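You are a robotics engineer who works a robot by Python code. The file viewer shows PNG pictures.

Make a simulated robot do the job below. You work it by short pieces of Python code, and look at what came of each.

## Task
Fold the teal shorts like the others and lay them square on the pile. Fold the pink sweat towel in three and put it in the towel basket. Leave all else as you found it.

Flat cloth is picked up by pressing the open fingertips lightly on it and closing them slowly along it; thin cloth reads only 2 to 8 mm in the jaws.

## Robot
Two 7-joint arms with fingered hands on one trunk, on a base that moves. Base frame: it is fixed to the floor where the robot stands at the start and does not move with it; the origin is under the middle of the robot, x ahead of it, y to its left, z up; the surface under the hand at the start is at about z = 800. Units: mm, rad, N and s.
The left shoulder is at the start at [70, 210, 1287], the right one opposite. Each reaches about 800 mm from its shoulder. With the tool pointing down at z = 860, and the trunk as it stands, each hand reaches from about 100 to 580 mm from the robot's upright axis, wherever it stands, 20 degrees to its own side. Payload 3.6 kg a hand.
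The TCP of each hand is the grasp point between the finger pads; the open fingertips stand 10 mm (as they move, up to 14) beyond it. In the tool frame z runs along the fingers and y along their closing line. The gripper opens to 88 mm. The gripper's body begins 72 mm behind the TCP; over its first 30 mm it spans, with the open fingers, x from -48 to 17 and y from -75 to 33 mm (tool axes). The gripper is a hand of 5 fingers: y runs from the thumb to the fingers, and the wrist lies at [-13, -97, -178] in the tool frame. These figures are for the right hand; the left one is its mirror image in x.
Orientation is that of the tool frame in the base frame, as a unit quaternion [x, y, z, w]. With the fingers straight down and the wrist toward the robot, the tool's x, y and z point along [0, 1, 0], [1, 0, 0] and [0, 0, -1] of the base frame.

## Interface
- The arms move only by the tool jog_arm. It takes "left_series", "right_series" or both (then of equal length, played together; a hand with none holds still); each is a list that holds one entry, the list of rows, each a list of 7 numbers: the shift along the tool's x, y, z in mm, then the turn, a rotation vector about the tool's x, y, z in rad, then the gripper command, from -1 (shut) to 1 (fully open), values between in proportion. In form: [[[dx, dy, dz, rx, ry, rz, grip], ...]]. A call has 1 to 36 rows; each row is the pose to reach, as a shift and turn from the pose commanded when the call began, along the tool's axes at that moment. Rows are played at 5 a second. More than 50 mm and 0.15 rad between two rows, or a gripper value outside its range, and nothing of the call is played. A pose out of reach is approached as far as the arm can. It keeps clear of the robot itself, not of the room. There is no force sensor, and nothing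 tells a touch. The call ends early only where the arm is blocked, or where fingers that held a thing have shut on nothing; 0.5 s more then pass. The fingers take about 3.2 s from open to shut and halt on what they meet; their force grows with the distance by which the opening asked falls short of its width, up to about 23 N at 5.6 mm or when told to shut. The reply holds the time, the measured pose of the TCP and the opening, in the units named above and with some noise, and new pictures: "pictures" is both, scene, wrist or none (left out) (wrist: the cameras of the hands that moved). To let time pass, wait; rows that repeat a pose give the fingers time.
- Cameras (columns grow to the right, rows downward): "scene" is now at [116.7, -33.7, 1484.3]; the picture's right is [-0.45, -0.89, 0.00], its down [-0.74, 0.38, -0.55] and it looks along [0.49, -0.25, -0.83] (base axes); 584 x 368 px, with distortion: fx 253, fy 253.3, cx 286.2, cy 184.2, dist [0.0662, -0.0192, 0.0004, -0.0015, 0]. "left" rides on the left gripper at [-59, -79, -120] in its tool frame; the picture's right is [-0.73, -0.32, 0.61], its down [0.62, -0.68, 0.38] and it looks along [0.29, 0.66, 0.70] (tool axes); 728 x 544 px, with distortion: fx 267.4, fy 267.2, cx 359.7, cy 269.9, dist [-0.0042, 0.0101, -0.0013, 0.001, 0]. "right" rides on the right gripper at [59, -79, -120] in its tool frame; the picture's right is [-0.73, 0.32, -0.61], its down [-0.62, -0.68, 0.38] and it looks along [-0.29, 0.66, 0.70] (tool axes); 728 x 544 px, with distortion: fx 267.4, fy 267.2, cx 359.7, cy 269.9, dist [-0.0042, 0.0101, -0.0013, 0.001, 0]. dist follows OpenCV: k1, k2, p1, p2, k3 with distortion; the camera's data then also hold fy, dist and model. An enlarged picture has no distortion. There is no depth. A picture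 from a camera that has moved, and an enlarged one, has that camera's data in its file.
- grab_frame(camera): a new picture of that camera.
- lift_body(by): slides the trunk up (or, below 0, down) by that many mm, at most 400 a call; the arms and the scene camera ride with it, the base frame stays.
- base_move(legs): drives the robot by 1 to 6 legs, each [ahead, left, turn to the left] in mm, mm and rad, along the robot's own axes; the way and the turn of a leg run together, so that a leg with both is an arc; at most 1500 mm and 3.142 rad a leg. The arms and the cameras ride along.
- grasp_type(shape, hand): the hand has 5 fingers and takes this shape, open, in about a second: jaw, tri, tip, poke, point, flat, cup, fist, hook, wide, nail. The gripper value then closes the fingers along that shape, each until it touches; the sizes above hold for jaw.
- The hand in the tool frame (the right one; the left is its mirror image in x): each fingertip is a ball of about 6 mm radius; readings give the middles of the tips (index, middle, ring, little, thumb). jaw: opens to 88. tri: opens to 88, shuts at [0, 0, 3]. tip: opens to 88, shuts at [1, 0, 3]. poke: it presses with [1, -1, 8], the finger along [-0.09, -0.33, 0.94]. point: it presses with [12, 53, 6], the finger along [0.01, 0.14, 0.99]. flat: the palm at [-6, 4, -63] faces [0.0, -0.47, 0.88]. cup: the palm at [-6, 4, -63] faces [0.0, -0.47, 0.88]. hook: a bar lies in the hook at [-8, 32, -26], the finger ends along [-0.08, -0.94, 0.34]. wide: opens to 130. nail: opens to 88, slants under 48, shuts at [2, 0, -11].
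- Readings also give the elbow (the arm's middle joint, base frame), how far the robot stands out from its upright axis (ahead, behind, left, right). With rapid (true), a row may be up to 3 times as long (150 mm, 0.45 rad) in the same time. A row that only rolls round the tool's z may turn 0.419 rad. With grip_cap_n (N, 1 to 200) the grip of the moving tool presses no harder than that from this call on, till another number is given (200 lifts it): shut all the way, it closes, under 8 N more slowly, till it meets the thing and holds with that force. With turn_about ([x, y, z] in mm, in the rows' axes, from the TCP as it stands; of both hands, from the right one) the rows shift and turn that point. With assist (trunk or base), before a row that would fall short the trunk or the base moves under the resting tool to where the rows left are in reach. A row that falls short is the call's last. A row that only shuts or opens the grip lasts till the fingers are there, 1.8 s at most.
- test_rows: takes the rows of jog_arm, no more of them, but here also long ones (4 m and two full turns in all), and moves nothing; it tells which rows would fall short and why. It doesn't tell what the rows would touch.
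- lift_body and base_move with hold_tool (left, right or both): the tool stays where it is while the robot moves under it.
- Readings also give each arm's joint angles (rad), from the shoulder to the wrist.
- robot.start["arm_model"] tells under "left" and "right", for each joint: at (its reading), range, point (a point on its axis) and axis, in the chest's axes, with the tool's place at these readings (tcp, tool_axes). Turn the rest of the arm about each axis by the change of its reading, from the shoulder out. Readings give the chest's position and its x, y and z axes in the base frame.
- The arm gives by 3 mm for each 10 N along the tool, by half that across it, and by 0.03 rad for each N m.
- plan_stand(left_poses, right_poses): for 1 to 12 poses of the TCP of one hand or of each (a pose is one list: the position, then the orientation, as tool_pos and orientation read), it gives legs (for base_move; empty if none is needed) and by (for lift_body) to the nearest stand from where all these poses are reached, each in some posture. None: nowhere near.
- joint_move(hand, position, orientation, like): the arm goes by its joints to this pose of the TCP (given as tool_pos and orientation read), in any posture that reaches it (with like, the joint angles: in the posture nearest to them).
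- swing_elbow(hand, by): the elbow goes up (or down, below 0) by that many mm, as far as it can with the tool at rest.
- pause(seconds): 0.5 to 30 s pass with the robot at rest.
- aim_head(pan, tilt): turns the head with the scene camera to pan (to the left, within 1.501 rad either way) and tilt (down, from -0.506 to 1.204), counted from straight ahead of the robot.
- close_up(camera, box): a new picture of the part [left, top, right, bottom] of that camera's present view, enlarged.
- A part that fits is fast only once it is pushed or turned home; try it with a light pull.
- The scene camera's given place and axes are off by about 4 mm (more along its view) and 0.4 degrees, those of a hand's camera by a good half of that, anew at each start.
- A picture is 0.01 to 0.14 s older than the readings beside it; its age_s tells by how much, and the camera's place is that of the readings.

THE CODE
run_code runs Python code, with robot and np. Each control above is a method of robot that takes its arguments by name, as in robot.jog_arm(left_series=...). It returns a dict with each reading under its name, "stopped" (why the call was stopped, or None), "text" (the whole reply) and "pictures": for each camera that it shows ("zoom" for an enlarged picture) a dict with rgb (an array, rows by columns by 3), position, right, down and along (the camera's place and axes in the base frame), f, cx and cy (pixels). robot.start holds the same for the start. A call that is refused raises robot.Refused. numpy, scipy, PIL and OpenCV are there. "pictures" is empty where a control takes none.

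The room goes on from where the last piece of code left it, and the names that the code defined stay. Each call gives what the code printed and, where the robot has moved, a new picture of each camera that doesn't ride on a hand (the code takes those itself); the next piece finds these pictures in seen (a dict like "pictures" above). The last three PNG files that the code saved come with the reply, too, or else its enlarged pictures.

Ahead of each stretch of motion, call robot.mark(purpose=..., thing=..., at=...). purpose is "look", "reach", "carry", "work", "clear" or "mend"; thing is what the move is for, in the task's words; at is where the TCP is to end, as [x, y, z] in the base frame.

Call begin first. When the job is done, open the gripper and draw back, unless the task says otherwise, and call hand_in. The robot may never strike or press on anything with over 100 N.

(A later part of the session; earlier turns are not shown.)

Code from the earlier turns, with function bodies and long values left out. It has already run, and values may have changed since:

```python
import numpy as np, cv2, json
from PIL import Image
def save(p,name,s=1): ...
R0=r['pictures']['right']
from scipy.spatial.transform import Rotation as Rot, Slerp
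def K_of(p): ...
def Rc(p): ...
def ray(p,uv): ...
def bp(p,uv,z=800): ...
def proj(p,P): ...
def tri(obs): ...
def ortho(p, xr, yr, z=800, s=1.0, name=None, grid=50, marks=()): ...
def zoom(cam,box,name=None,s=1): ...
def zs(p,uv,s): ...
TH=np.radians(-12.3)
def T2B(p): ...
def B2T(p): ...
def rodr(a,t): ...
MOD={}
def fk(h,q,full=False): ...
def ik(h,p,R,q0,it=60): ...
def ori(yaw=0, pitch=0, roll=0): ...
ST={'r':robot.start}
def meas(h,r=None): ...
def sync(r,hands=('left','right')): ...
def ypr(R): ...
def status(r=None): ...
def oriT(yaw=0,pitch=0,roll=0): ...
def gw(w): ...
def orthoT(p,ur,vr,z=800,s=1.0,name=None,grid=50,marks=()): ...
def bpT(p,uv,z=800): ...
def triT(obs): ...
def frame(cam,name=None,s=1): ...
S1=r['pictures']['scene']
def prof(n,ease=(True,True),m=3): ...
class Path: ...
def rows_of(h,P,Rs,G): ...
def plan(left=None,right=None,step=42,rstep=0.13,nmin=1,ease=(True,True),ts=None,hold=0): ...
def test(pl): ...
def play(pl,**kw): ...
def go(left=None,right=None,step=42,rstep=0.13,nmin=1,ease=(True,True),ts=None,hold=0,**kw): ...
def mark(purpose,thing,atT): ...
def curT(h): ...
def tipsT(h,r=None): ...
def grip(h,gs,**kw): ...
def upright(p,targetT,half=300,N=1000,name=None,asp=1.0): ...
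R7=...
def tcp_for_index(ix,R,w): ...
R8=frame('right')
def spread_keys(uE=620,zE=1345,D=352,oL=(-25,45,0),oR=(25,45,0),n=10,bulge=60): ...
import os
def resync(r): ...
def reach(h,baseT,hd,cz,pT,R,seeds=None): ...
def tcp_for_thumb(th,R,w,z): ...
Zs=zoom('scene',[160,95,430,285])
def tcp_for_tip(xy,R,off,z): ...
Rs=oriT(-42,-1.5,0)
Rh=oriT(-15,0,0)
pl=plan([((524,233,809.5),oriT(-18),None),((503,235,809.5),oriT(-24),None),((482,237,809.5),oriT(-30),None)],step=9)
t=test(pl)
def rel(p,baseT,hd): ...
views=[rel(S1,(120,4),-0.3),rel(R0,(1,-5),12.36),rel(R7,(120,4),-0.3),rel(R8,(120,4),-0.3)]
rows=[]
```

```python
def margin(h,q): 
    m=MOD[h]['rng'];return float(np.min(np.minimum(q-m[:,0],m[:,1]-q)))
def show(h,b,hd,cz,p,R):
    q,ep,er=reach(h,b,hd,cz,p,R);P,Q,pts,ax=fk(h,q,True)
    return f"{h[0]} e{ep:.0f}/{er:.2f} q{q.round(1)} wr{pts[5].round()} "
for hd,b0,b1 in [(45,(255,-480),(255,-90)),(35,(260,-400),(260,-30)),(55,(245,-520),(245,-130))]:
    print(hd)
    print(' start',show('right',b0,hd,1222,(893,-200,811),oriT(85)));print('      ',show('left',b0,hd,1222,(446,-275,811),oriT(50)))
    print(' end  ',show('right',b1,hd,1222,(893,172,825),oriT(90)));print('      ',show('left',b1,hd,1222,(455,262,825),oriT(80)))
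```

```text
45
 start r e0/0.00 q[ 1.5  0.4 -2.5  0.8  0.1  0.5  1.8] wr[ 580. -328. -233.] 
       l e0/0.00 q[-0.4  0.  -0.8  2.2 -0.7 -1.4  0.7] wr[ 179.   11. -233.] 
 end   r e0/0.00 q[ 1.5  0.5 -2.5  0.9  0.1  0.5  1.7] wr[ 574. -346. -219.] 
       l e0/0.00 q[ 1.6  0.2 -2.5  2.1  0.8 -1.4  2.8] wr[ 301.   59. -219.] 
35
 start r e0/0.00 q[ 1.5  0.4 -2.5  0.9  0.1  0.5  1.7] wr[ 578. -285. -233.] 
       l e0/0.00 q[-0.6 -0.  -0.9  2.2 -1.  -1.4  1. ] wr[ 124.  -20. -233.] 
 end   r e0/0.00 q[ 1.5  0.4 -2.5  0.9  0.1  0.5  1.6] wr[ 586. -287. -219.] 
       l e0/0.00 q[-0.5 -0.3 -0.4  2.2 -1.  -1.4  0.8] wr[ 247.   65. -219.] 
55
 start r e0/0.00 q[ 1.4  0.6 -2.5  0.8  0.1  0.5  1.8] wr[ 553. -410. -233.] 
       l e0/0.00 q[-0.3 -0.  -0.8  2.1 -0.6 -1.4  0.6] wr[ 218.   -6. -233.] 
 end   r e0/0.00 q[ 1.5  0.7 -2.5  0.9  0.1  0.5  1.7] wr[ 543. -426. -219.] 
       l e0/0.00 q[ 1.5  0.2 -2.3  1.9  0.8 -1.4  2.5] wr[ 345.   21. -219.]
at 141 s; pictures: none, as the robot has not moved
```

```python
def baseT():
    b=ST['r']['robot x, y, heading'];return B2T([b[0],b[1],0])[:2],np.degrees(b[2]-TH)
def leg_to(uv,hd):
    b,h=baseT();th=np.radians(hd-h);c,s=np.cos(np.radians(h)),np.sin(np.radians(h))
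    d=np.array([[c,s],[-s,c]])@(np.array(uv,float)-b)
    if abs(th)>1e-3:
        V=np.array([[np.sin(th),-(1-np.cos(th))],[1-np.cos(th),np.sin(th)]])/th;d=np.linalg.solve(V,d)
    return [float(d[0]),float(d[1]),float(th)]
for yw,rl in [(35,0),(25,0),(30,-10)]:
    print(yw,show('left',(255,-490),45,1222,(446,-275,811),oriT(yw,0,rl)))
b,h=baseT()
pl=plan([((485,236,840),None,gw(20)),((500,170,885),oriT(-25),gw(32)),((b[0]+292,b[1]+25,890),oriT(-18),gw(40))],step=35);t=test(pl)
print(leg_to((255,-490),45))
```

```text
35 l e0/0.00 q[-0.3  0.2 -0.9  2.2 -0.5 -1.4  0.7] wr[ 191.   43. -233.] 
25 l e0/0.00 q[-0.   0.4 -1.   2.3 -0.3 -1.4  0.8] wr[ 197.   59. -233.] 
30 l e0/0.00 q[ 0.9  0.6 -2.   2.3 -0.  -1.4  1.8] wr[ 202.   81. -238.] 
12 rows: left hand would fall short: row 4, 5, 6, 7, 8, 9, 10, 11, 12 (row 4: joint 4 at its end (1 is at the shoulder); short by 33.0 mm and 0.035 rad; another posture of the arm reaches the last pose; with assist the robot looks for a place from which the rows are in reach)
left fingertips at the last pose, as now bent (base frame): [[508.0, -106.0, 888.0], [518.0, -97.0, 888.0], [522.0, -83.0, 890.0], [530.0, -73.0, 900.0], [500.0, -98.0, 890.0]]
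[-155.8822951763608, -464.04677265686854, 0.7837226654021456]
at 141 s; pictures: scene
```

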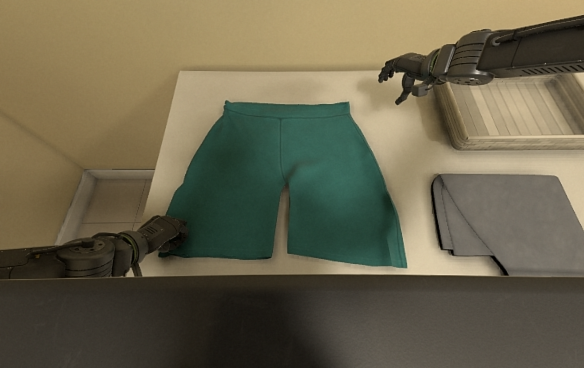

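```python
def track(h,b,hd,cz,poses,q0):
    out=[];q=q0
    for p,R in poses:
        q,ep,er=reach(h,b,hd,cz,p,R,[q]);out.append((round(ep),round(er,2),q[3].round(2),q[5].round(2)))
    return [tuple(float(x) for x in o) for o in out]
qL=np.array([0.9,0.6,-2,2.3,0,-1.3,1.8]);qR=np.array([1.5,0.4,-2.4,0.9,0.1,0.5,1.7])
for hd,cz,b0,b1 in [(45,1250,(262,-490),(262,-130)),(50,1250,(258,-510),(258,-150)),(55,1250,(250,-530),(250,-170)),(45,1265,(268,-480),(268,-120))]:
    print(hd,cz)
    y0=hd-20
    print(' L0',track('left',b0,hd,cz,[((446,-275,880),oriT(y0)),((446,-275,811),oriT(y0)),((450,-200,900),oriT(y0+10,0,-8))],qL))
    print(' L1',track('left',b1,hd,cz,[((450,160,900),oriT(y0+10,0,-8)),((455,262,825),oriT(y0+35,0,-15))],qL))
    print(' R0',track('right',b0,hd,cz,[((893,-200,811),oriT(80,5)),((893,-190,880),oriT(80,5))],qR))
    print(' R1',track('right',b1,hd,cz,[((893,170,880),oriT(85,5)),((893,172,825),oriT(85,5))],qR))
```

```text
45 1250
 L0 [(0.0, 0.0, 2.4, -1.39), (0.0, 0.0, 2.19, -1.39), (0.0, 0.0, 2.42, -1.21)]
 L1 [(0.0, 0.0, 2.42, -1.35), (0.0, 0.0, 2.09, -1.15)]
 R0 [(0.0, 0.0, 0.77, 0.33), (0.0, 0.0, 1.01, 0.28)]
 R1 [(0.0, 0.0, 0.94, 0.38), (0.0, 0.0, 0.69, 0.45)]
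50 1250
 L0 [(0.0, 0.0, 2.33, -1.39), (0.0, 0.0, 2.14, -1.34), (0.0, 0.0, 2.33, -1.16)]
 L1 [(0.0, 0.0, 2.33, -1.33), (0.0, 0.0, 1.99, -1.16)]
 R0 [(0.0, 0.0, 0.79, 0.31), (0.0, 0.0, 1.02, 0.27)]
 R1 [(0.0, 0.0, 0.96, 0.37), (0.0, 0.0, 0.71, 0.43)]
55 1250
 L0 [(0.0, 0.0, 2.24, -1.39), (0.0, 0.0, 2.06, -1.32), (0.0, 0.0, 2.23, -1.18)]
 L1 [(0.0, 0.0, 2.23, -1.32), (0.0, 0.0, 1.87, -1.17)]
 R0 [(0.0, 0.0, 0.77, 0.33), (0.0, 0.0, 1.0, 0.28)]
 R1 [(0.0, 0.0, 0.93, 0.38), (0.0, 0.0, 0.68, 0.45)]
45 1265
 L0 [(2.0, 0.02, 2.36, -1.39), (2.0, 0.02, 2.15, -1.39), (0.0, 0.0, 2.41, -1.26)]
 L1 [(0.0, 0.0, 2.41, -1.36), (0.0, 0.0, 2.07, -1.16)]
 R0 [(0.0, 0.0, 0.8, 0.3), (0.0, 0.0, 1.04, 0.24)]
 R1 [(0.0, 0.0, 0.98, 0.34), (0.0, 0.0, 0.72, 0.41)]
at 141 s; pictures: none, as the robot has not moved
```

```python
mark('reach','teal shorts',(446,-275,880))
r=robot.lift_body(by=20);resync(r)
b,h=baseT()
pl=plan([((505,225,858),oriT(-30),gw(22)),((545,130,885),oriT(-26),gw(32)),((b[0]+322,b[1]-8,888),oriT(-20),gw(40))],step=35);t=test(pl)
if 'every row' in t['text']:
    r=play(pl);status(r)
    leg=leg_to((243,-515),52);print(leg)
    r=robot.base_move(legs=[leg]);resync(r)
    S=frame('scene','s.png',2.2);frame('left','l.png');frame('right','r.png');
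```

```text
t 142.3 stopped None base T [222. -14.] hd 0.1 chest z 1242.2
  left T [482.5 236.8 829.2] cmd [482.5 236.8 829.2] ypr [-30.1   0.1  -0. ] w 13.7 elbow [ 326.  500. 1203.] q [ 1.03  1.49 -2.19  2.38 -0.31 -0.59  1.39]
  right T [ 828.9 -269.5  951.8] cmd [ 828.9 -269.5  951.8] ypr [25.   8.1 -0.1] w 57.8 elbow [ 517. -432. 1298.] q [ 1.93  0.79 -2.56  1.6   0.95 -0.13  1.01]
13 rows: every row is in reach
left fingertips at the last pose, as now bent (base frame): [[534.0, -148.0, 885.0], [542.0, -137.0, 885.0], [550.0, -125.0, 888.0], [558.0, -115.0, 898.0], [515.0, -130.0, 885.0]]
t 146.2 stopped None base T [222. -14.] hd 0.1 chest z 1242.4
  left T [543.9 -22.3 888.2] cmd [543.9 -22.1 888. ] ypr [-20.2   0.    0.3] w 39.1 elbow [ 596.  241. 1202.] q [ 1.5   0.22 -2.24  2.32  0.39 -1.42  2.08]
  right T [ 828.5 -271.   951.7] cmd [ 828.9 -269.5  951.8] ypr [25.   8.2 -0. ] w 57.8 elbow [ 515. -433. 1298.] q [ 1.93  0.8  -2.55  1.61  0.95 -0.13  1.01]
[-208.05052098282718, -475.42495155807455, 0.9058957130417488]
t 149.7 stopped None base T [ 244. -514.] hd 52.2 chest z 1242.5
  left T [ 449.1 -266.9  888.3] cmd [ 449.1 -266.9  888.3] ypr [31.9  0.   0.2] w 39.1 elbow [ 275.  -63. 1202.] q [ 1.5   0.22 -2.24  2.32  0.39 -1.42  2.08]
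  right T [ 820.1 -195.3  951.8] cmd [ 820.1 -195.3  951.8] ypr [77.   8.2 -0. ] w 57.8 elbow [ 756. -541. 1298.] q [ 1.93  0.8  -2.55  1.61  0.95 -0.13  1.01]
at 150 s; pictures: scene, s.png, l.png, r.png
```

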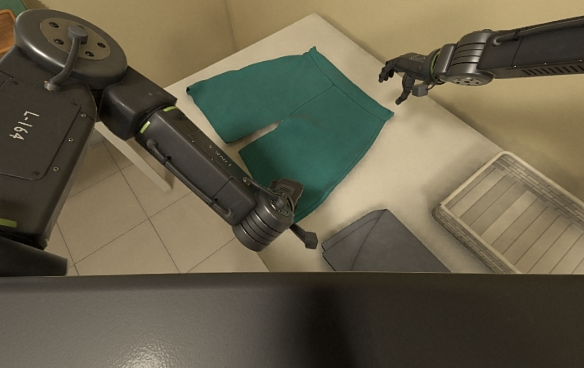

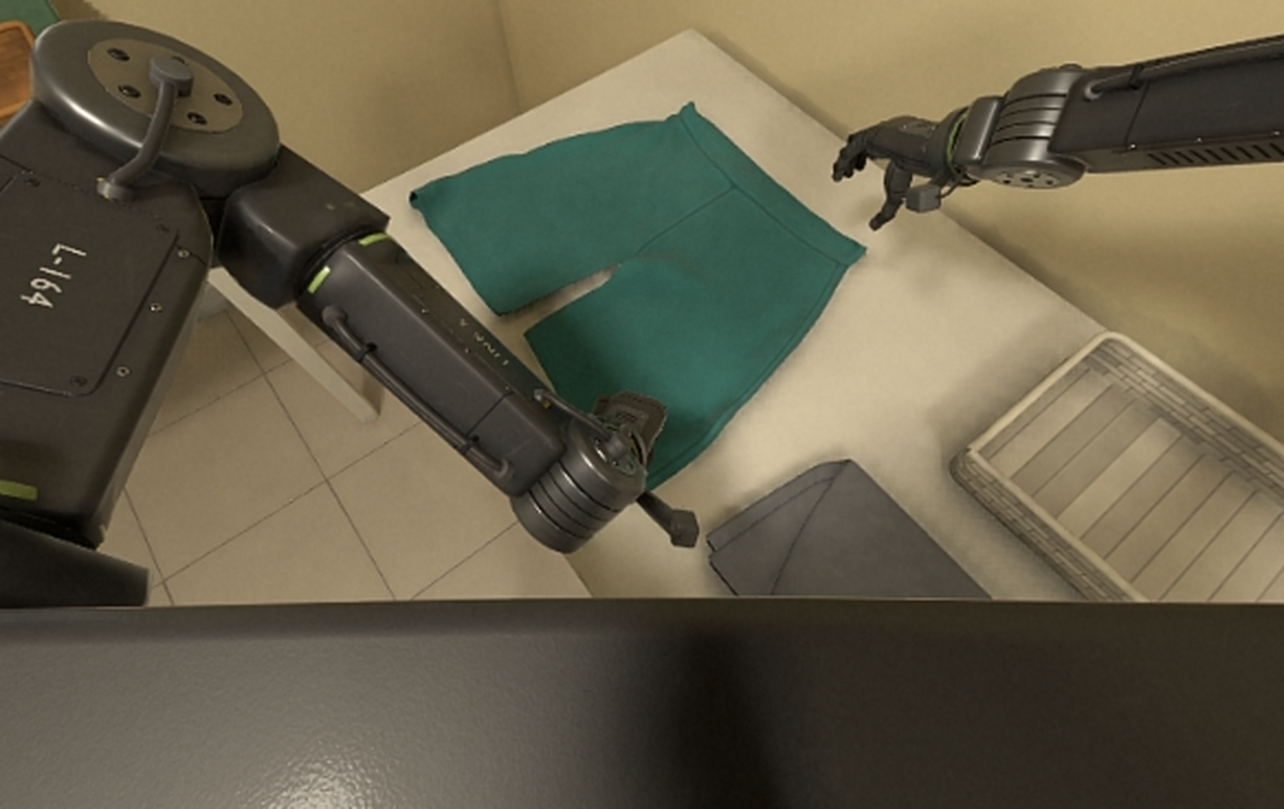

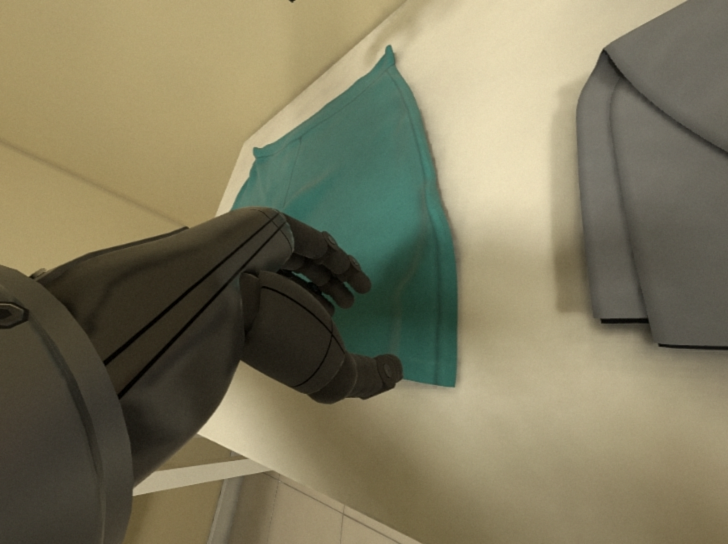

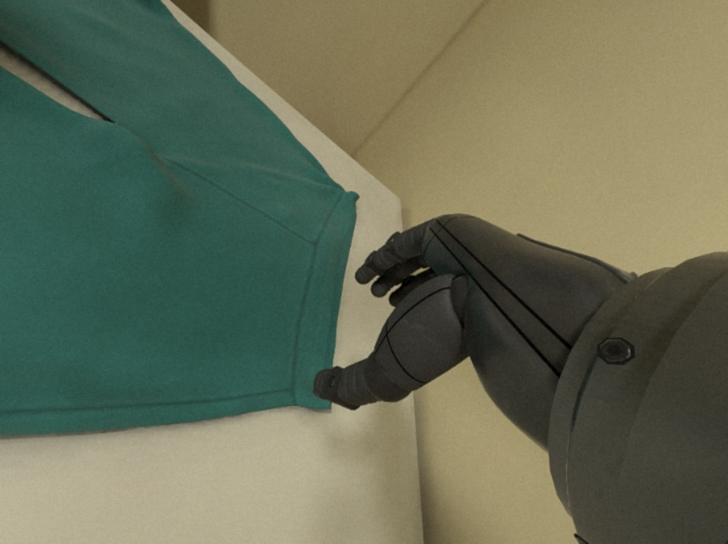

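```python
Lw=frame('left');Rw=frame('right')
Lz=zoom('left',[380,290,500,420]);Rz=zoom('right',[240,350,370,440])
a=orthoT(Lz,(380,520),(-350,-210),z=808,s=5,grid=20,name='o1.png');b=orthoT(Rz,(820,960),(-270,-130),z=808,s=5,grid=20,name='o2.png')
Image.fromarray(np.hstack([np.array(Image.open('o1.png')),np.array(Image.open('o2.png'))])).save('o3.png');os.remove('o1.png');os.remove('o2.png')
print('waist corner',triT([(Rw,(331,408)),(Lw,(390,45)),zs(S,(866,249),2.2)]))
print('hem corner',triT([(Lw,(456,386)),zs(Zs,(0,0),1)]) if 0 else '', [bpT(Lw,(456,386),z).round() for z in (803,810,820)])
print('left tip',triT([(Rw,(358,197)),(Lw,(254,148)),zs(S,(692,102),2.2)]))
print('left hem',bpT(*zs(S,(413,200),2.2),810).round(),'inner',bpT(*zs(S,(497,315),2.2),805).round(),bpT(*zs(S,(524,335),2.2),805).round(),'crotch',bpT(*zs(S,(618,267),2.2),806).round())
orthoT(S,(380,1000),(-400,350),z=804,s=1.5,name='o.png');
```

```text
waist corner (array([ 900.3, -204.9,  824.5]), [0.7, 3.4, 3.5])
hem corner  [array([ 422., -286.,  803.]), array([ 422., -289.,  810.]), array([ 421., -292.,  820.])]
left tip (array([903.4, 166.9, 827.1]), [6.0, 3.4, 3.7])
left hem [456. 277. 810.] inner [445.  34. 805.] [456. -15. 805.] crotch [623.  -2. 806.]
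at 150 s; pictures: o3.png, o.png
```

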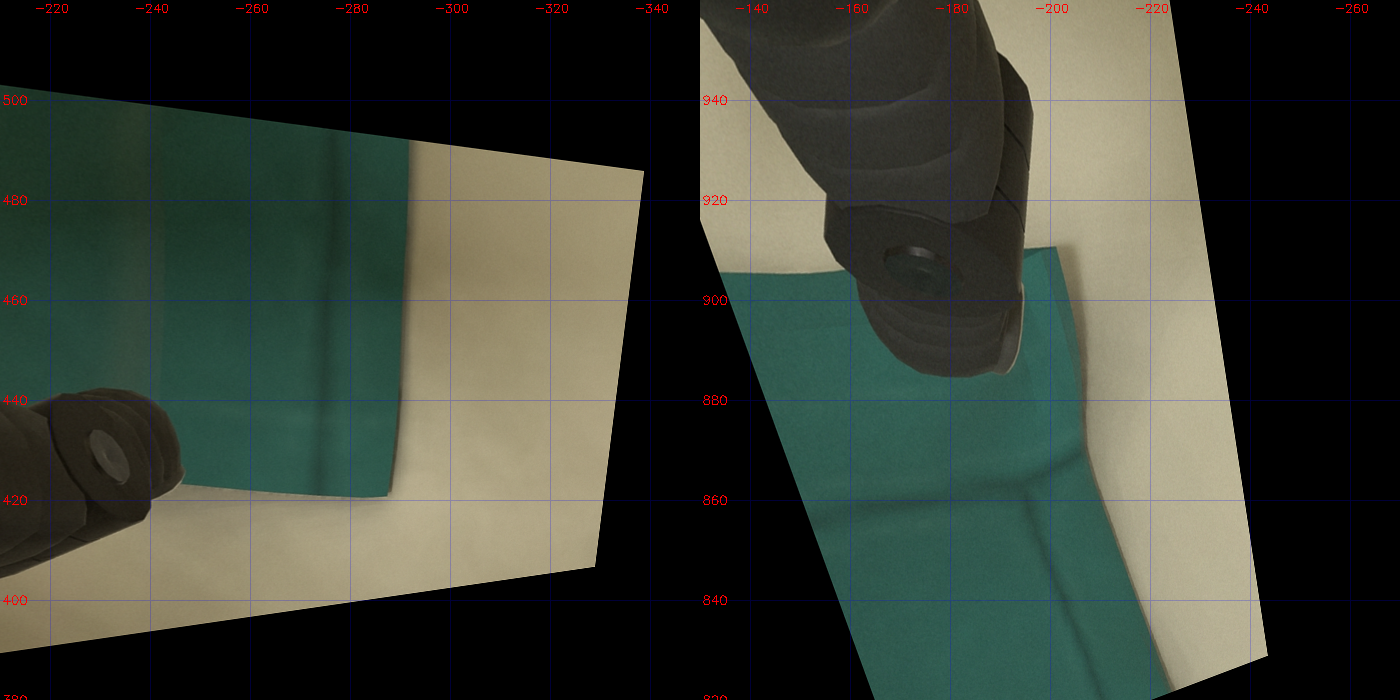

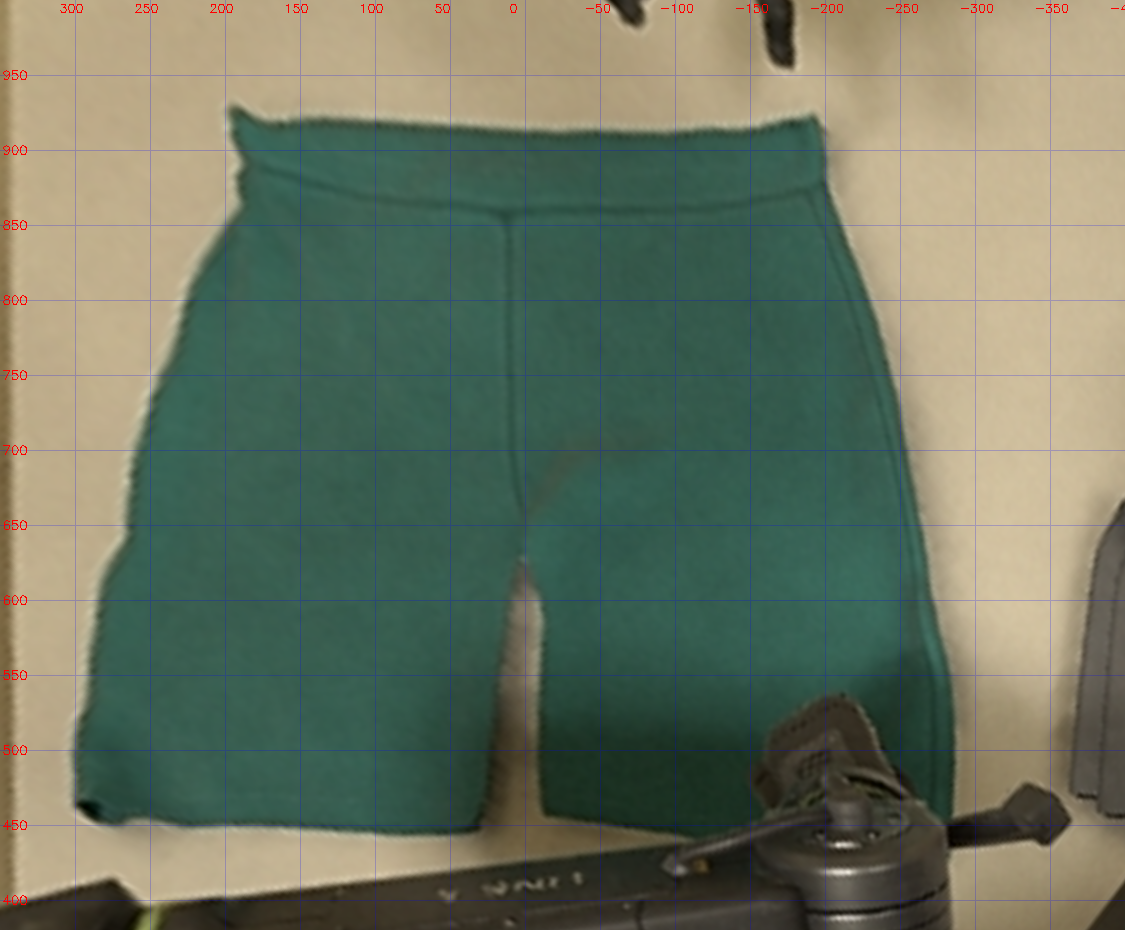

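```python
mark('reach','teal shorts',(884,-197,809))
RL=oriT(32,0,0);RR_=oriT(80,2,0)
pl=plan([((438,-270,860),RL,gw(37)),((434,-271,835),RL,gw(36)),((434,-271,809.3),RL,gw(36))],[((872,-197,880),oriT(79,4),gw(42)),((884,-197,840),RR_,gw(35)),((884,-197,808.3),RR_,gw(35))],step=26,ts=[3,4.6,6]);t=test(pl)
if 'every row' in t['text']:
    r=play(pl);status(r);print(tipsT('left'),tipsT('right'))
    zoom('left',[280,210,500,430],'l.png',1.2);zoom('right',[230,210,450,430],'r.png',1.2)
```

```text
10 rows: every row is in reach
left fingertips at the last pose, as now bent (base frame): [[393.0, -352.0, 806.0], [387.0, -340.0, 806.0], [383.0, -326.0, 809.0], [381.0, -313.0, 819.0], [342.0, -365.0, 807.0]]
right fingertips at the last pose, as now bent (base frame): [[830.0, -345.0, 807.0], [843.0, -350.0, 807.0], [856.0, -355.0, 809.0], [868.0, -360.0, 821.0], [808.0, -413.0, 805.0]]
t 152.1 stopped None base T [ 244. -514.] hd 52.2 chest z 1243.0
  left T [ 433.7 -270.4  811.3] cmd [ 434.  -271.   809.3] ypr [31.9  0.3  0.2] w 37.6 elbow [ 255.  -73. 1132.] q [ 1.26  0.24 -2.32  2.15  0.16 -1.39  2.06]
  right T [ 883.7 -196.4  810.8] cmd [ 884.  -197.   808.3] ypr [79.8  2.2 -0.1] w 35.7 elbow [ 734. -509. 1137.] q [ 1.16  0.69 -1.77  0.85  2.13 -0.4  -0.71]
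[[ 457.3 -261.8  809. ]
 [ 449.2 -249.8  808.5]
 [ 442.9 -237.8  811.5]
 [ 437.3 -225.7  821.8]
 [ 412.1 -283.5  809.3]] [[ 881.9 -172.   808.5]
 [ 896.1 -175.5  808.2]
 [ 911.1 -177.   810.5]
 [ 923.9 -177.7  823.1]
 [ 879.9 -219.5  808. ]]
at 152 s; pictures: scene, l.png, r.png
```

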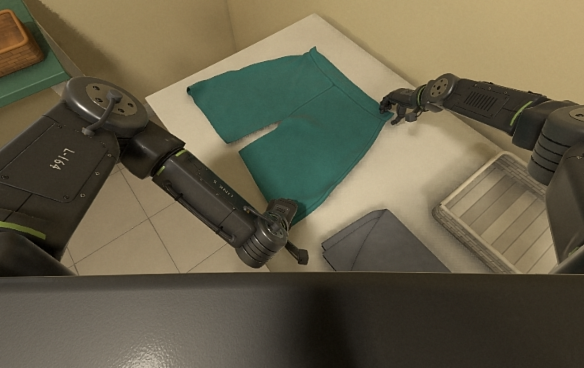

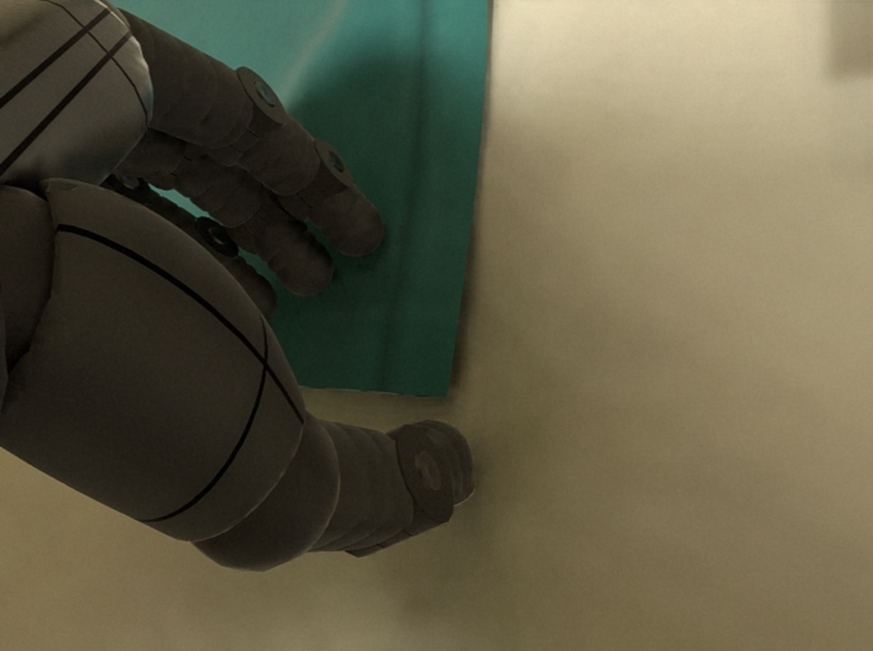

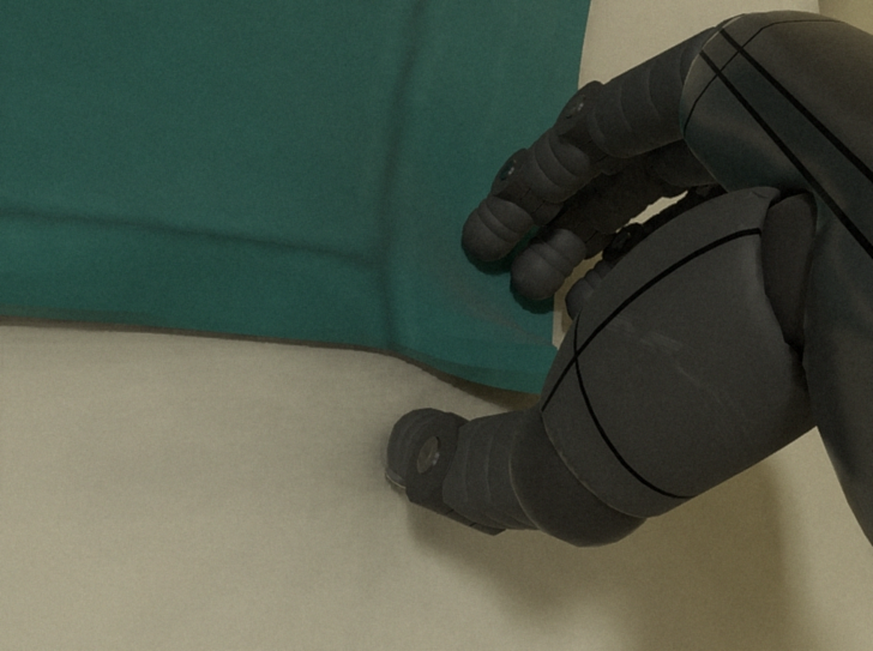

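```python
r=go([((434,-271,808),oriT(32,-1.5),gw(18)),((434,-271,808),None,-1)],[((884,-197,807.3),oriT(80,1),gw(18)),((884,-197,807.3),None,-1)],ts=[1,2],nmin=10,ease=(False,False),hold=2,grip_cap_n=9)
print(tipsT('left'),tipsT('right'))
zoom('left',[280,210,500,430],'l.png',1.2);zoom('right',[230,210,450,430],'r.png',1.2);
```

```text
t 155.8 stopped None base T [ 244. -514.] hd 52.2 chest z 1242.8
  left T [ 434.1 -269.6  810.3] cmd [ 434. -271.  808.] ypr [32.  -1.1  0. ] w 11.0 elbow [ 254.  -72. 1134.] q [ 1.27  0.25 -2.31  2.14  0.19 -1.36  2.05]
  right T [ 883.7 -194.5  811.2] cmd [ 884.  -197.   807.3] ypr [80.2  1.4 -0.1] w 10.3 elbow [ 733. -504. 1137.] q [ 1.17  0.68 -1.77  0.83  2.13 -0.42 -0.71]
[[ 444.5 -268.6  808.3]
 [ 437.4 -256.9  807.9]
 [ 428.  -246.5  810.5]
 [ 423.4 -234.7  819.6]
 [ 434.  -271.   810.8]] [[ 881.  -183.   808.9]
 [ 893.9 -187.5  809.1]
 [ 907.2 -192.2  811.8]
 [ 920.9 -192.7  821.2]
 [ 882.6 -198.   812.1]]
at 156 s; pictures: scene, l.png, r.png
```

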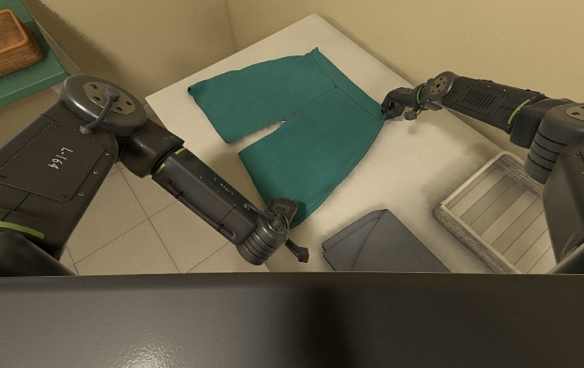

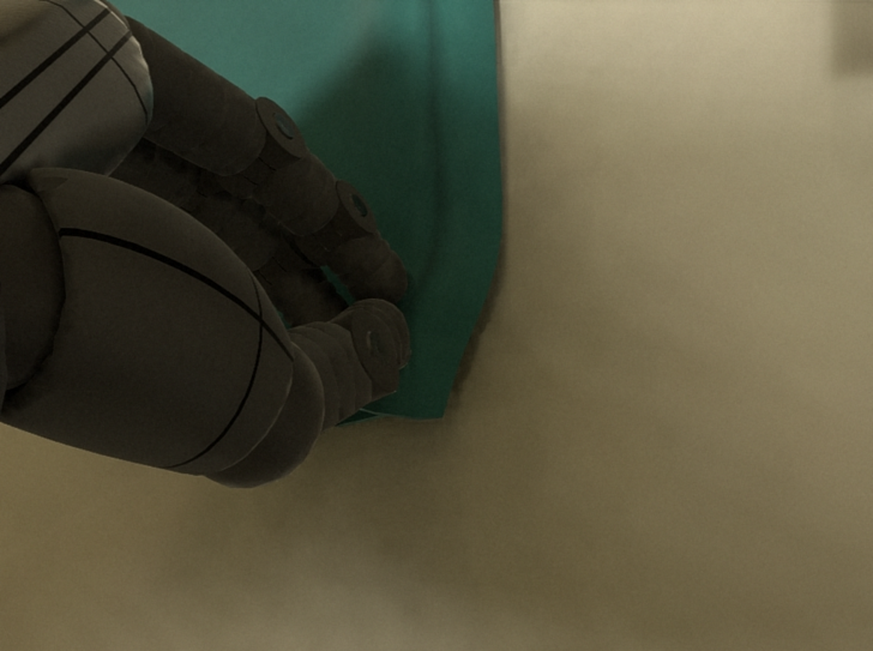

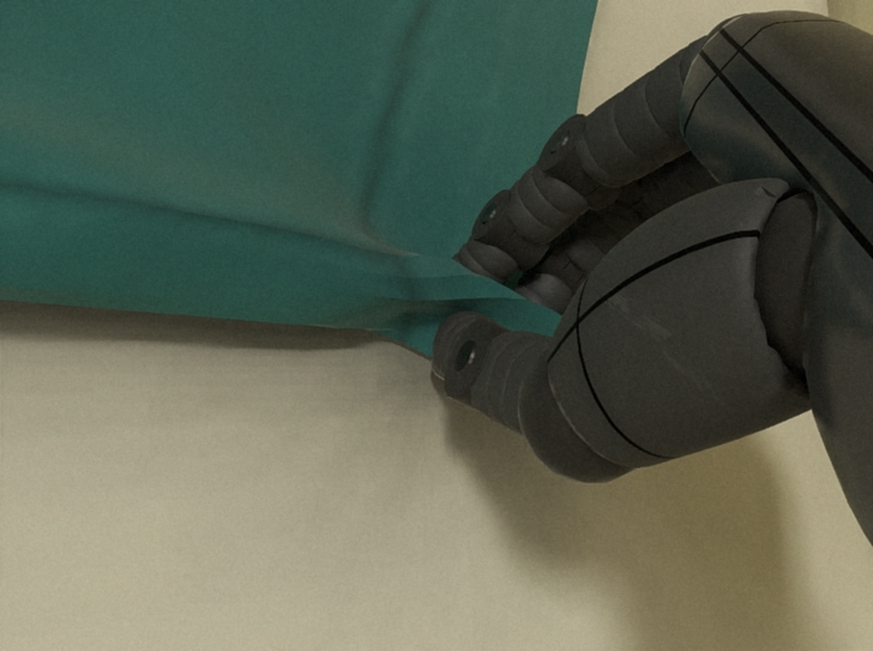

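```python
Lz=zoom('left',[280,210,500,430]);c=bpT(*zs(Lz,(442,418),1.2),804);e=bpT(*zs(Lz,(503,230),1.2),808);print(c,e)
mark('mend','teal shorts',(452,-262,808))
RL=oriT(28,-1.5,0)
thx=np.array([c[0]+9,c[1]+17]);p=tcp_for_thumb(thx,RL,46,807.8);print(p)
r=go([((436,-270,824),RL,gw(10)),(p+[-4,-2,20],RL,gw(36)),(p+[0,0,12],RL,gw(46)),(p,RL,gw(46))],ts=[2,7,10,13],nmin=13,ease=(False,False))
print(tipsT('left'));zoom('left',[280,210,500,430],'l.png',1.2);
```

```text
[ 417.82736394 -283.38523396  804.        ] [ 450.89762266 -296.68571306  808.        ]
[ 452.42406977 -252.77522405  807.8       ]
t 159.1 stopped None base T [ 244. -514.] hd 52.2 chest z 1242.9
  left T [ 452.1 -252.4  811.5] cmd [ 452.4 -252.8  807.8] ypr [28.  -1.1 -0.1] w 44.8 elbow [ 252.  -65. 1148.] q [ 1.32  0.27 -2.3   2.09  0.21 -1.23  1.97]
  right T [ 883.9 -194.7  811.3] cmd [ 884.  -197.   807.3] ypr [80.   1.4 -0.2] w 9.1 elbow [ 733. -504. 1137.] q [ 1.17  0.67 -1.77  0.83  2.13 -0.42 -0.71]
[[ 478.6 -243.7  808. ]
 [ 471.7 -230.2  808.2]
 [ 467.9 -217.4  810.4]
 [ 462.1 -206.2  821.1]
 [ 424.5 -265.4  809.5]]
at 159 s; pictures: scene, l.png
```

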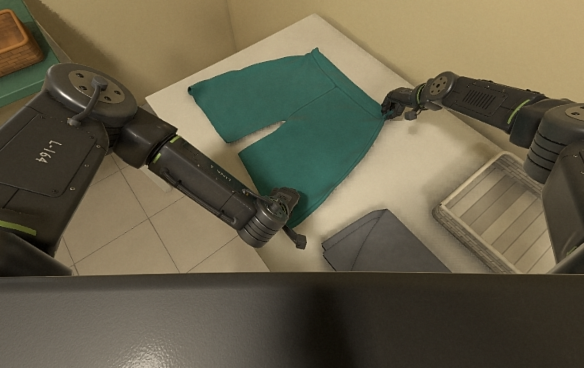

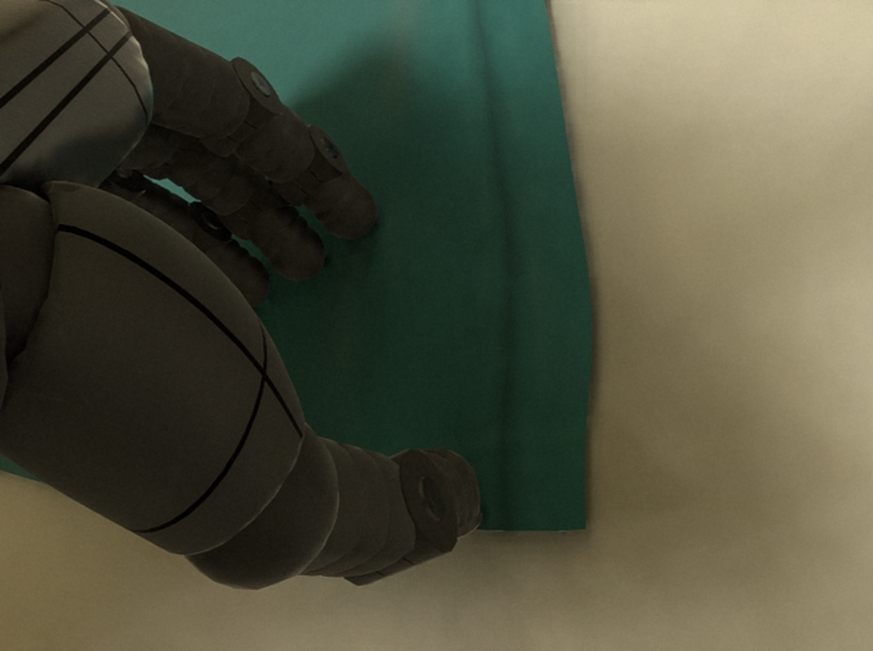

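```python
R2_=oriT(28,-4,0);p2=p+[0,0,-0.3]
r=go([(p2,R2_,gw(46)),(p2+[-3,-1.5,0],R2_,gw(20))],ts=[1,8],nmin=8,ease=(False,False))
print(tipsT('left'));zoom('left',[280,210,500,430],'l.png',1.2);
```

```text
t 161.5 stopped None base T [ 244. -514.] hd 52.2 chest z 1242.3
  left T [ 451.5 -252.7  811.7] cmd [ 449.4 -254.3  807.5] ypr [28.  -3.1 -0.3] w 17.9 elbow [ 256.  -64. 1155.] q [ 1.34  0.26 -2.31  2.09  0.26 -1.2   1.97]
  right T [ 883.7 -194.6  811.2] cmd [ 884.  -197.   807.3] ypr [80.2  1.4 -0.1] w 9.1 elbow [ 733. -504. 1137.] q [ 1.17  0.68 -1.77  0.83  2.13 -0.42 -0.7 ]
[[ 466.7 -250.6  808.1]
 [ 460.6 -237.8  807.7]
 [ 450.  -226.6  811.3]
 [ 446.3 -214.5  820.9]
 [ 447.2 -255.4  812.7]]
at 162 s; pictures: scene, l.png
```

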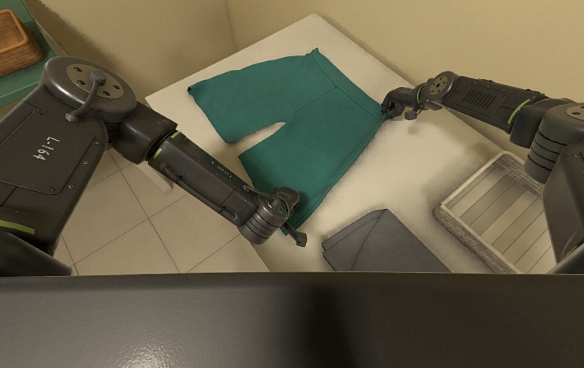

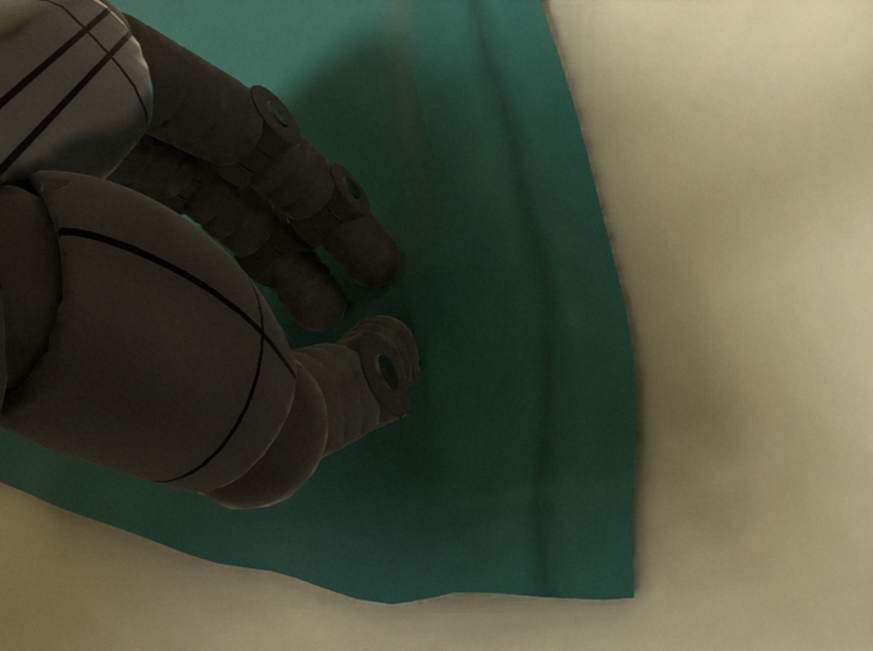

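```python
Lz=zoom('left',[345,270,435,360],'l.png',1.4)
uv=proj(frame('scene'),T2B((450,-255,815)))[0]
zoom('scene',[uv[0]-40,uv[1]-35,uv[0]+40,uv[1]+35],'s.png',1.6)
Rz=zoom('right',[300,270,390,360],'r.png',1.4)
print(ST['r']['left_fingertips'],ST['r']['right_fingertips'])
```

```text
[[-5.2, 14.6, 2.9], [8.9, 15.2, 3.1], [23.8, 10.9, -0.3], [36.1, 12.8, -10.1], [-0.3, -5.1, -0.7]] [[5.0, 10.7, 2.5], [-10.5, 9.1, 2.4], [-23.8, 5.1, 0.6], [-34.7, 7.6, -10.1], [0.5, -3.6, -1.0]]
at 162 s; pictures: l.png, s.png, r.png
```

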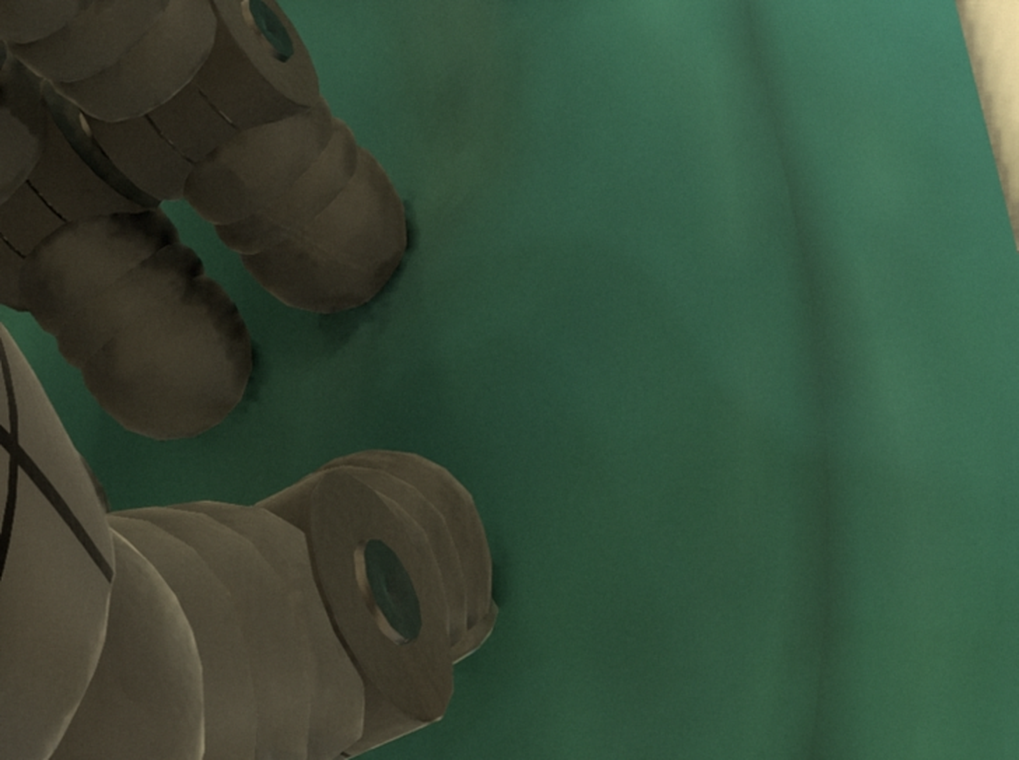

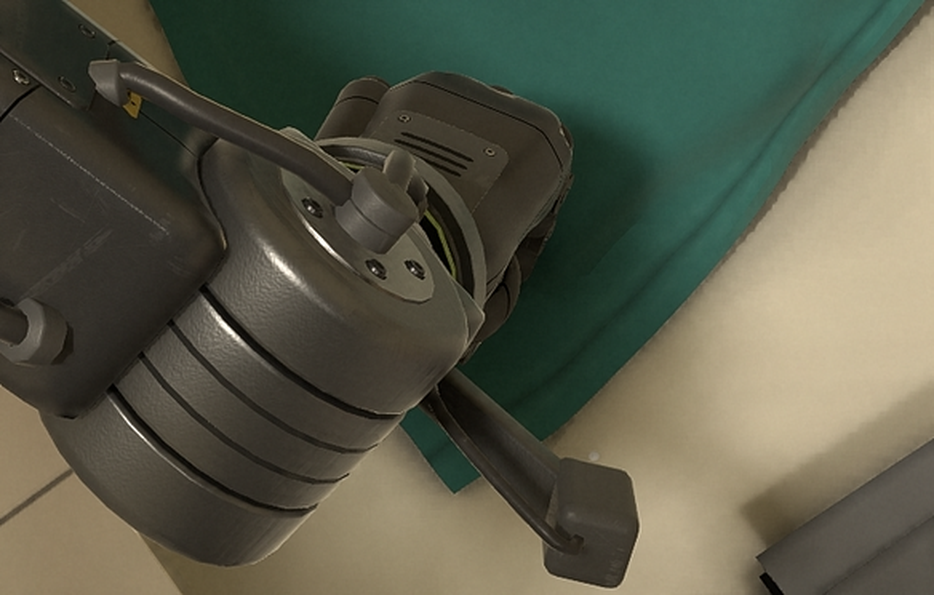

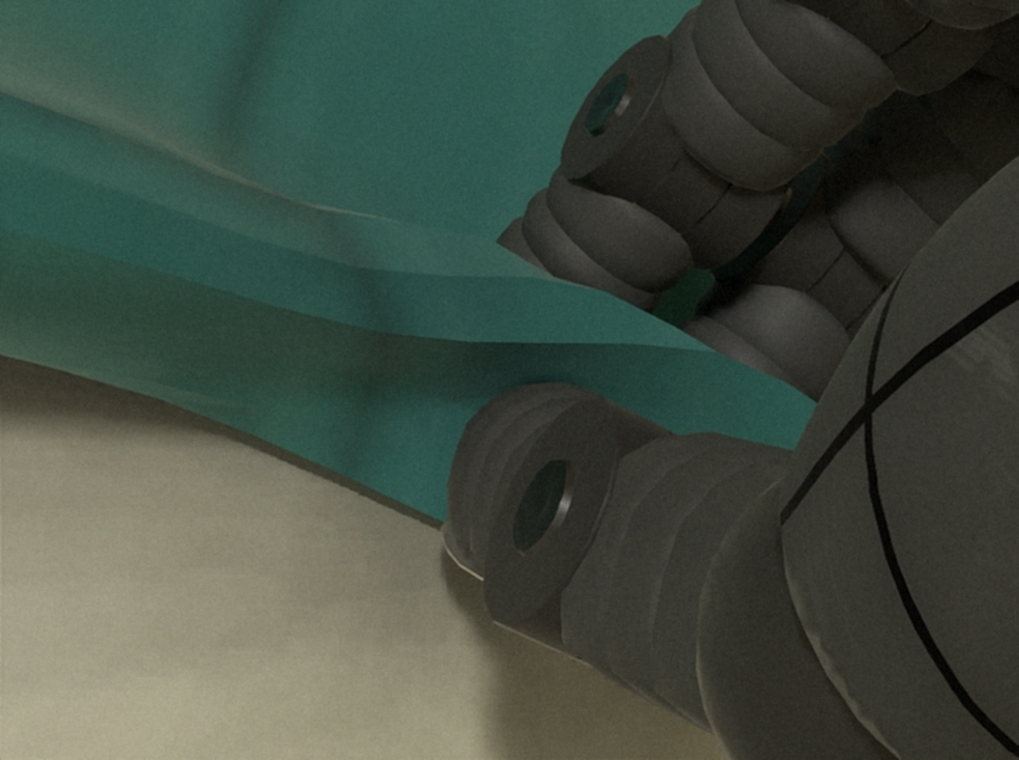

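```python
Lz=zoom('left',[280,210,500,430]);c=bpT(*zs(Lz,(634,597),1.2),804);e=bpT(*zs(Lz,(580,150),1.2),808);print(c,e)
RL=oriT(14,-2,0)
thx=np.array([c[0]+13,c[1]+15]);p=tcp_for_thumb(thx,RL,78,809.2);print(p)
mark('mend','teal shorts',p)
r=go([((450,-254,824),oriT(26,-3),gw(24)),(p+[-2,0,18],RL,gw(56)),(p+[0,0,10],RL,gw(78)),(p,RL,gw(78))],ts=[2,8,12,15],nmin=15,ease=(False,False))
print(tipsT('left'),ST['r']['left_fingertips']);zoom('left',[280,170,540,470],'l1.png',1.1);
r=go([(p,RL,gw(62))],nmin=6,ease=(False,False))
print(tipsT('left'),ST['r']['left_fingertips']);zoom('left',[280,170,540,470],'l2.png',1.1);
```

```text
[ 407.06508981 -296.12031873  804.        ] [ 479.19597634 -296.1878374   808.        ]
[ 463.70179899 -270.24046518  809.2       ]
t 165.9 stopped None base T [ 244. -514.] hd 52.2 chest z 1242.7
  left T [ 463.  -269.4  811.9] cmd [ 463.7 -270.2  809.2] ypr [14.1 -1.5  0. ] w 77.1 elbow [ 238.  -63. 1137.] q [ 1.27  0.31 -2.23  2.08  0.19 -1.09  1.69]
  right T [ 883.7 -194.6  811.3] cmd [ 884.  -197.   807.3] ypr [80.2  1.4 -0.1] w 8.7 elbow [ 733. -504. 1136.] q [ 1.17  0.67 -1.77  0.83  2.13 -0.43 -0.71]
[[ 506.9 -263.4  807.2]
 [ 504.2 -250.1  807.8]
 [ 500.5 -235.3  809.5]
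 [ 497.2 -223.5  825.1]
 [ 419.1 -280.3  810.5]] [[-4.8, 44.1, 3.6], [8.8, 44.7, 3.0], [24.0, 44.7, 1.3], [36.2, 44.0, -14.3], [0.2, -45.2, 2.6]]
t 168.3 stopped None base T [ 244. -514.] hd 52.2 chest z 1242.7
  left T [ 463.7 -269.2  812.1] cmd [ 463.7 -270.2  809.2] ypr [14.1 -1.5  0. ] w 57.4 elbow [ 239.  -63. 1138.] q [ 1.27  0.31 -2.23  2.08  0.19 -1.09  1.69]
  right T [ 883.8 -194.6  811.3] cmd [ 884.  -197.   807.3] ypr [80.2  1.4 -0.1] w 8.7 elbow [ 733. -504. 1137.] q [ 1.17  0.67 -1.77  0.83  2.13 -0.43 -0.71]
[[ 499.7 -265.6  808.7]
 [ 496.3 -251.   807.8]
 [ 490.2 -239.4  810.9]
 [ 486.3 -226.8  820.9]
 [ 434.  -277.2  810.1]] [[-5.3, 35.9, 2.5], [9.7, 36.2, 3.4], [22.5, 33.0, 0.4], [35.6, 32.0, -9.6], [-0.5, -30.7, 2.8]]
at 168 s; pictures: scene, l1.png, l2.png
```

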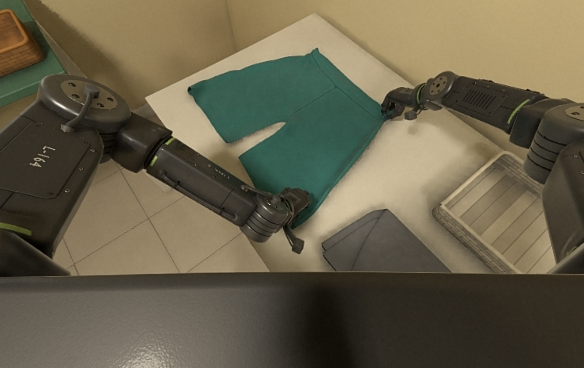

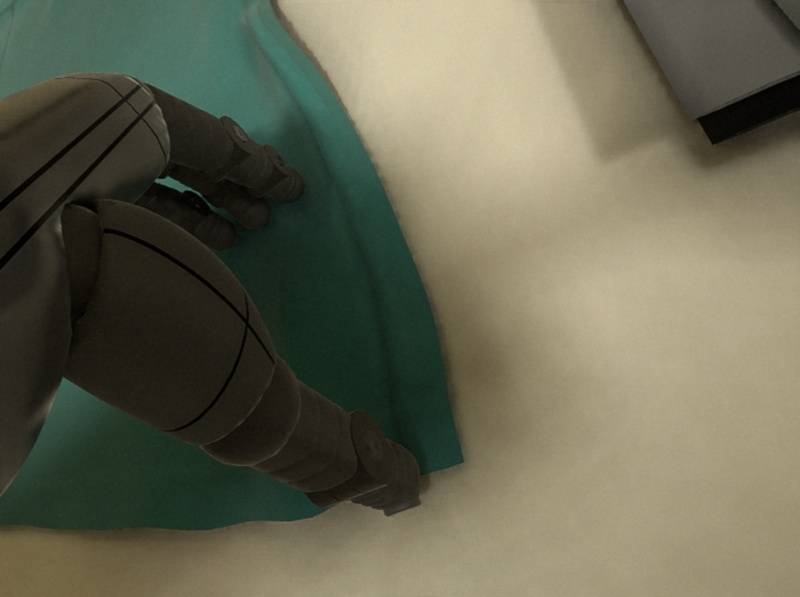

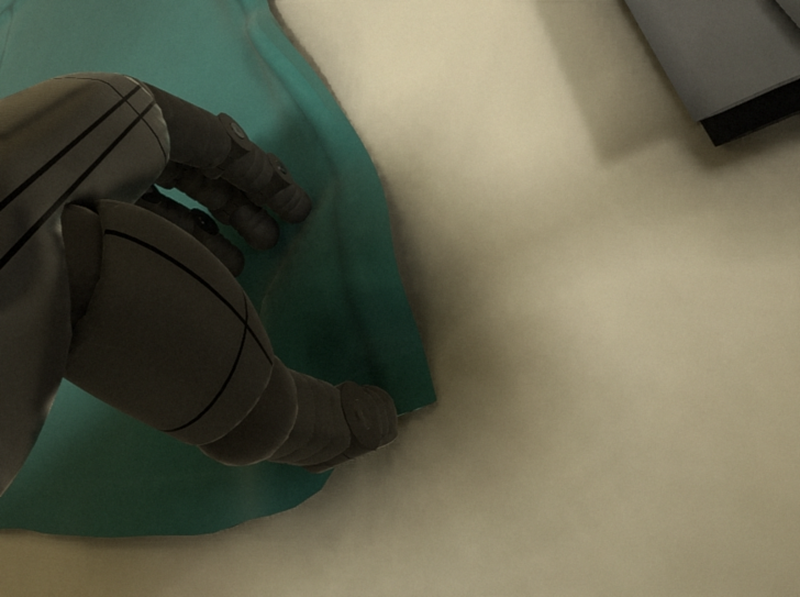

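```python
r=go([(p+[-2,-1,0.3],RL,gw(30)),(p+[-4,-2,0.6],RL,-1)],ts=[1,2],nmin=16,ease=(False,False),hold=2)
print(tipsT('left'),ST['r']['left_fingertips']);zoom('left',[280,170,540,470],'l2.png',1.3);
```

```text
t 174.0 stopped None base T [ 244. -514.] hd 52.2 chest z 1242.6
  left T [ 460.7 -270.8  811.6] cmd [ 459.7 -272.2  809.8] ypr [14.2 -1.8  0. ] w 15.6 elbow [ 238.  -63. 1136.] q [ 1.27  0.31 -2.23  2.08  0.19 -1.1   1.69]
  right T [ 883.8 -194.5  811.2] cmd [ 884.  -197.   807.3] ypr [80.2  1.4 -0.1] w 8.7 elbow [ 733. -504. 1137.] q [ 1.17  0.68 -1.77  0.83  2.13 -0.42 -0.71]
[[ 477.2 -271.3  808.4]
 [ 471.8 -258.8  809.1]
 [ 465.4 -245.6  811. ]
 [ 464.5 -232.5  821.6]
 [ 460.3 -271.5  813.1]] [[-4.6, 16.0, 2.7], [8.9, 13.8, 2.1], [23.2, 10.8, 0.3], [36.2, 12.8, -10.4], [-0.6, -0.6, -1.5]]
at 174 s; pictures: scene, l2.png
```

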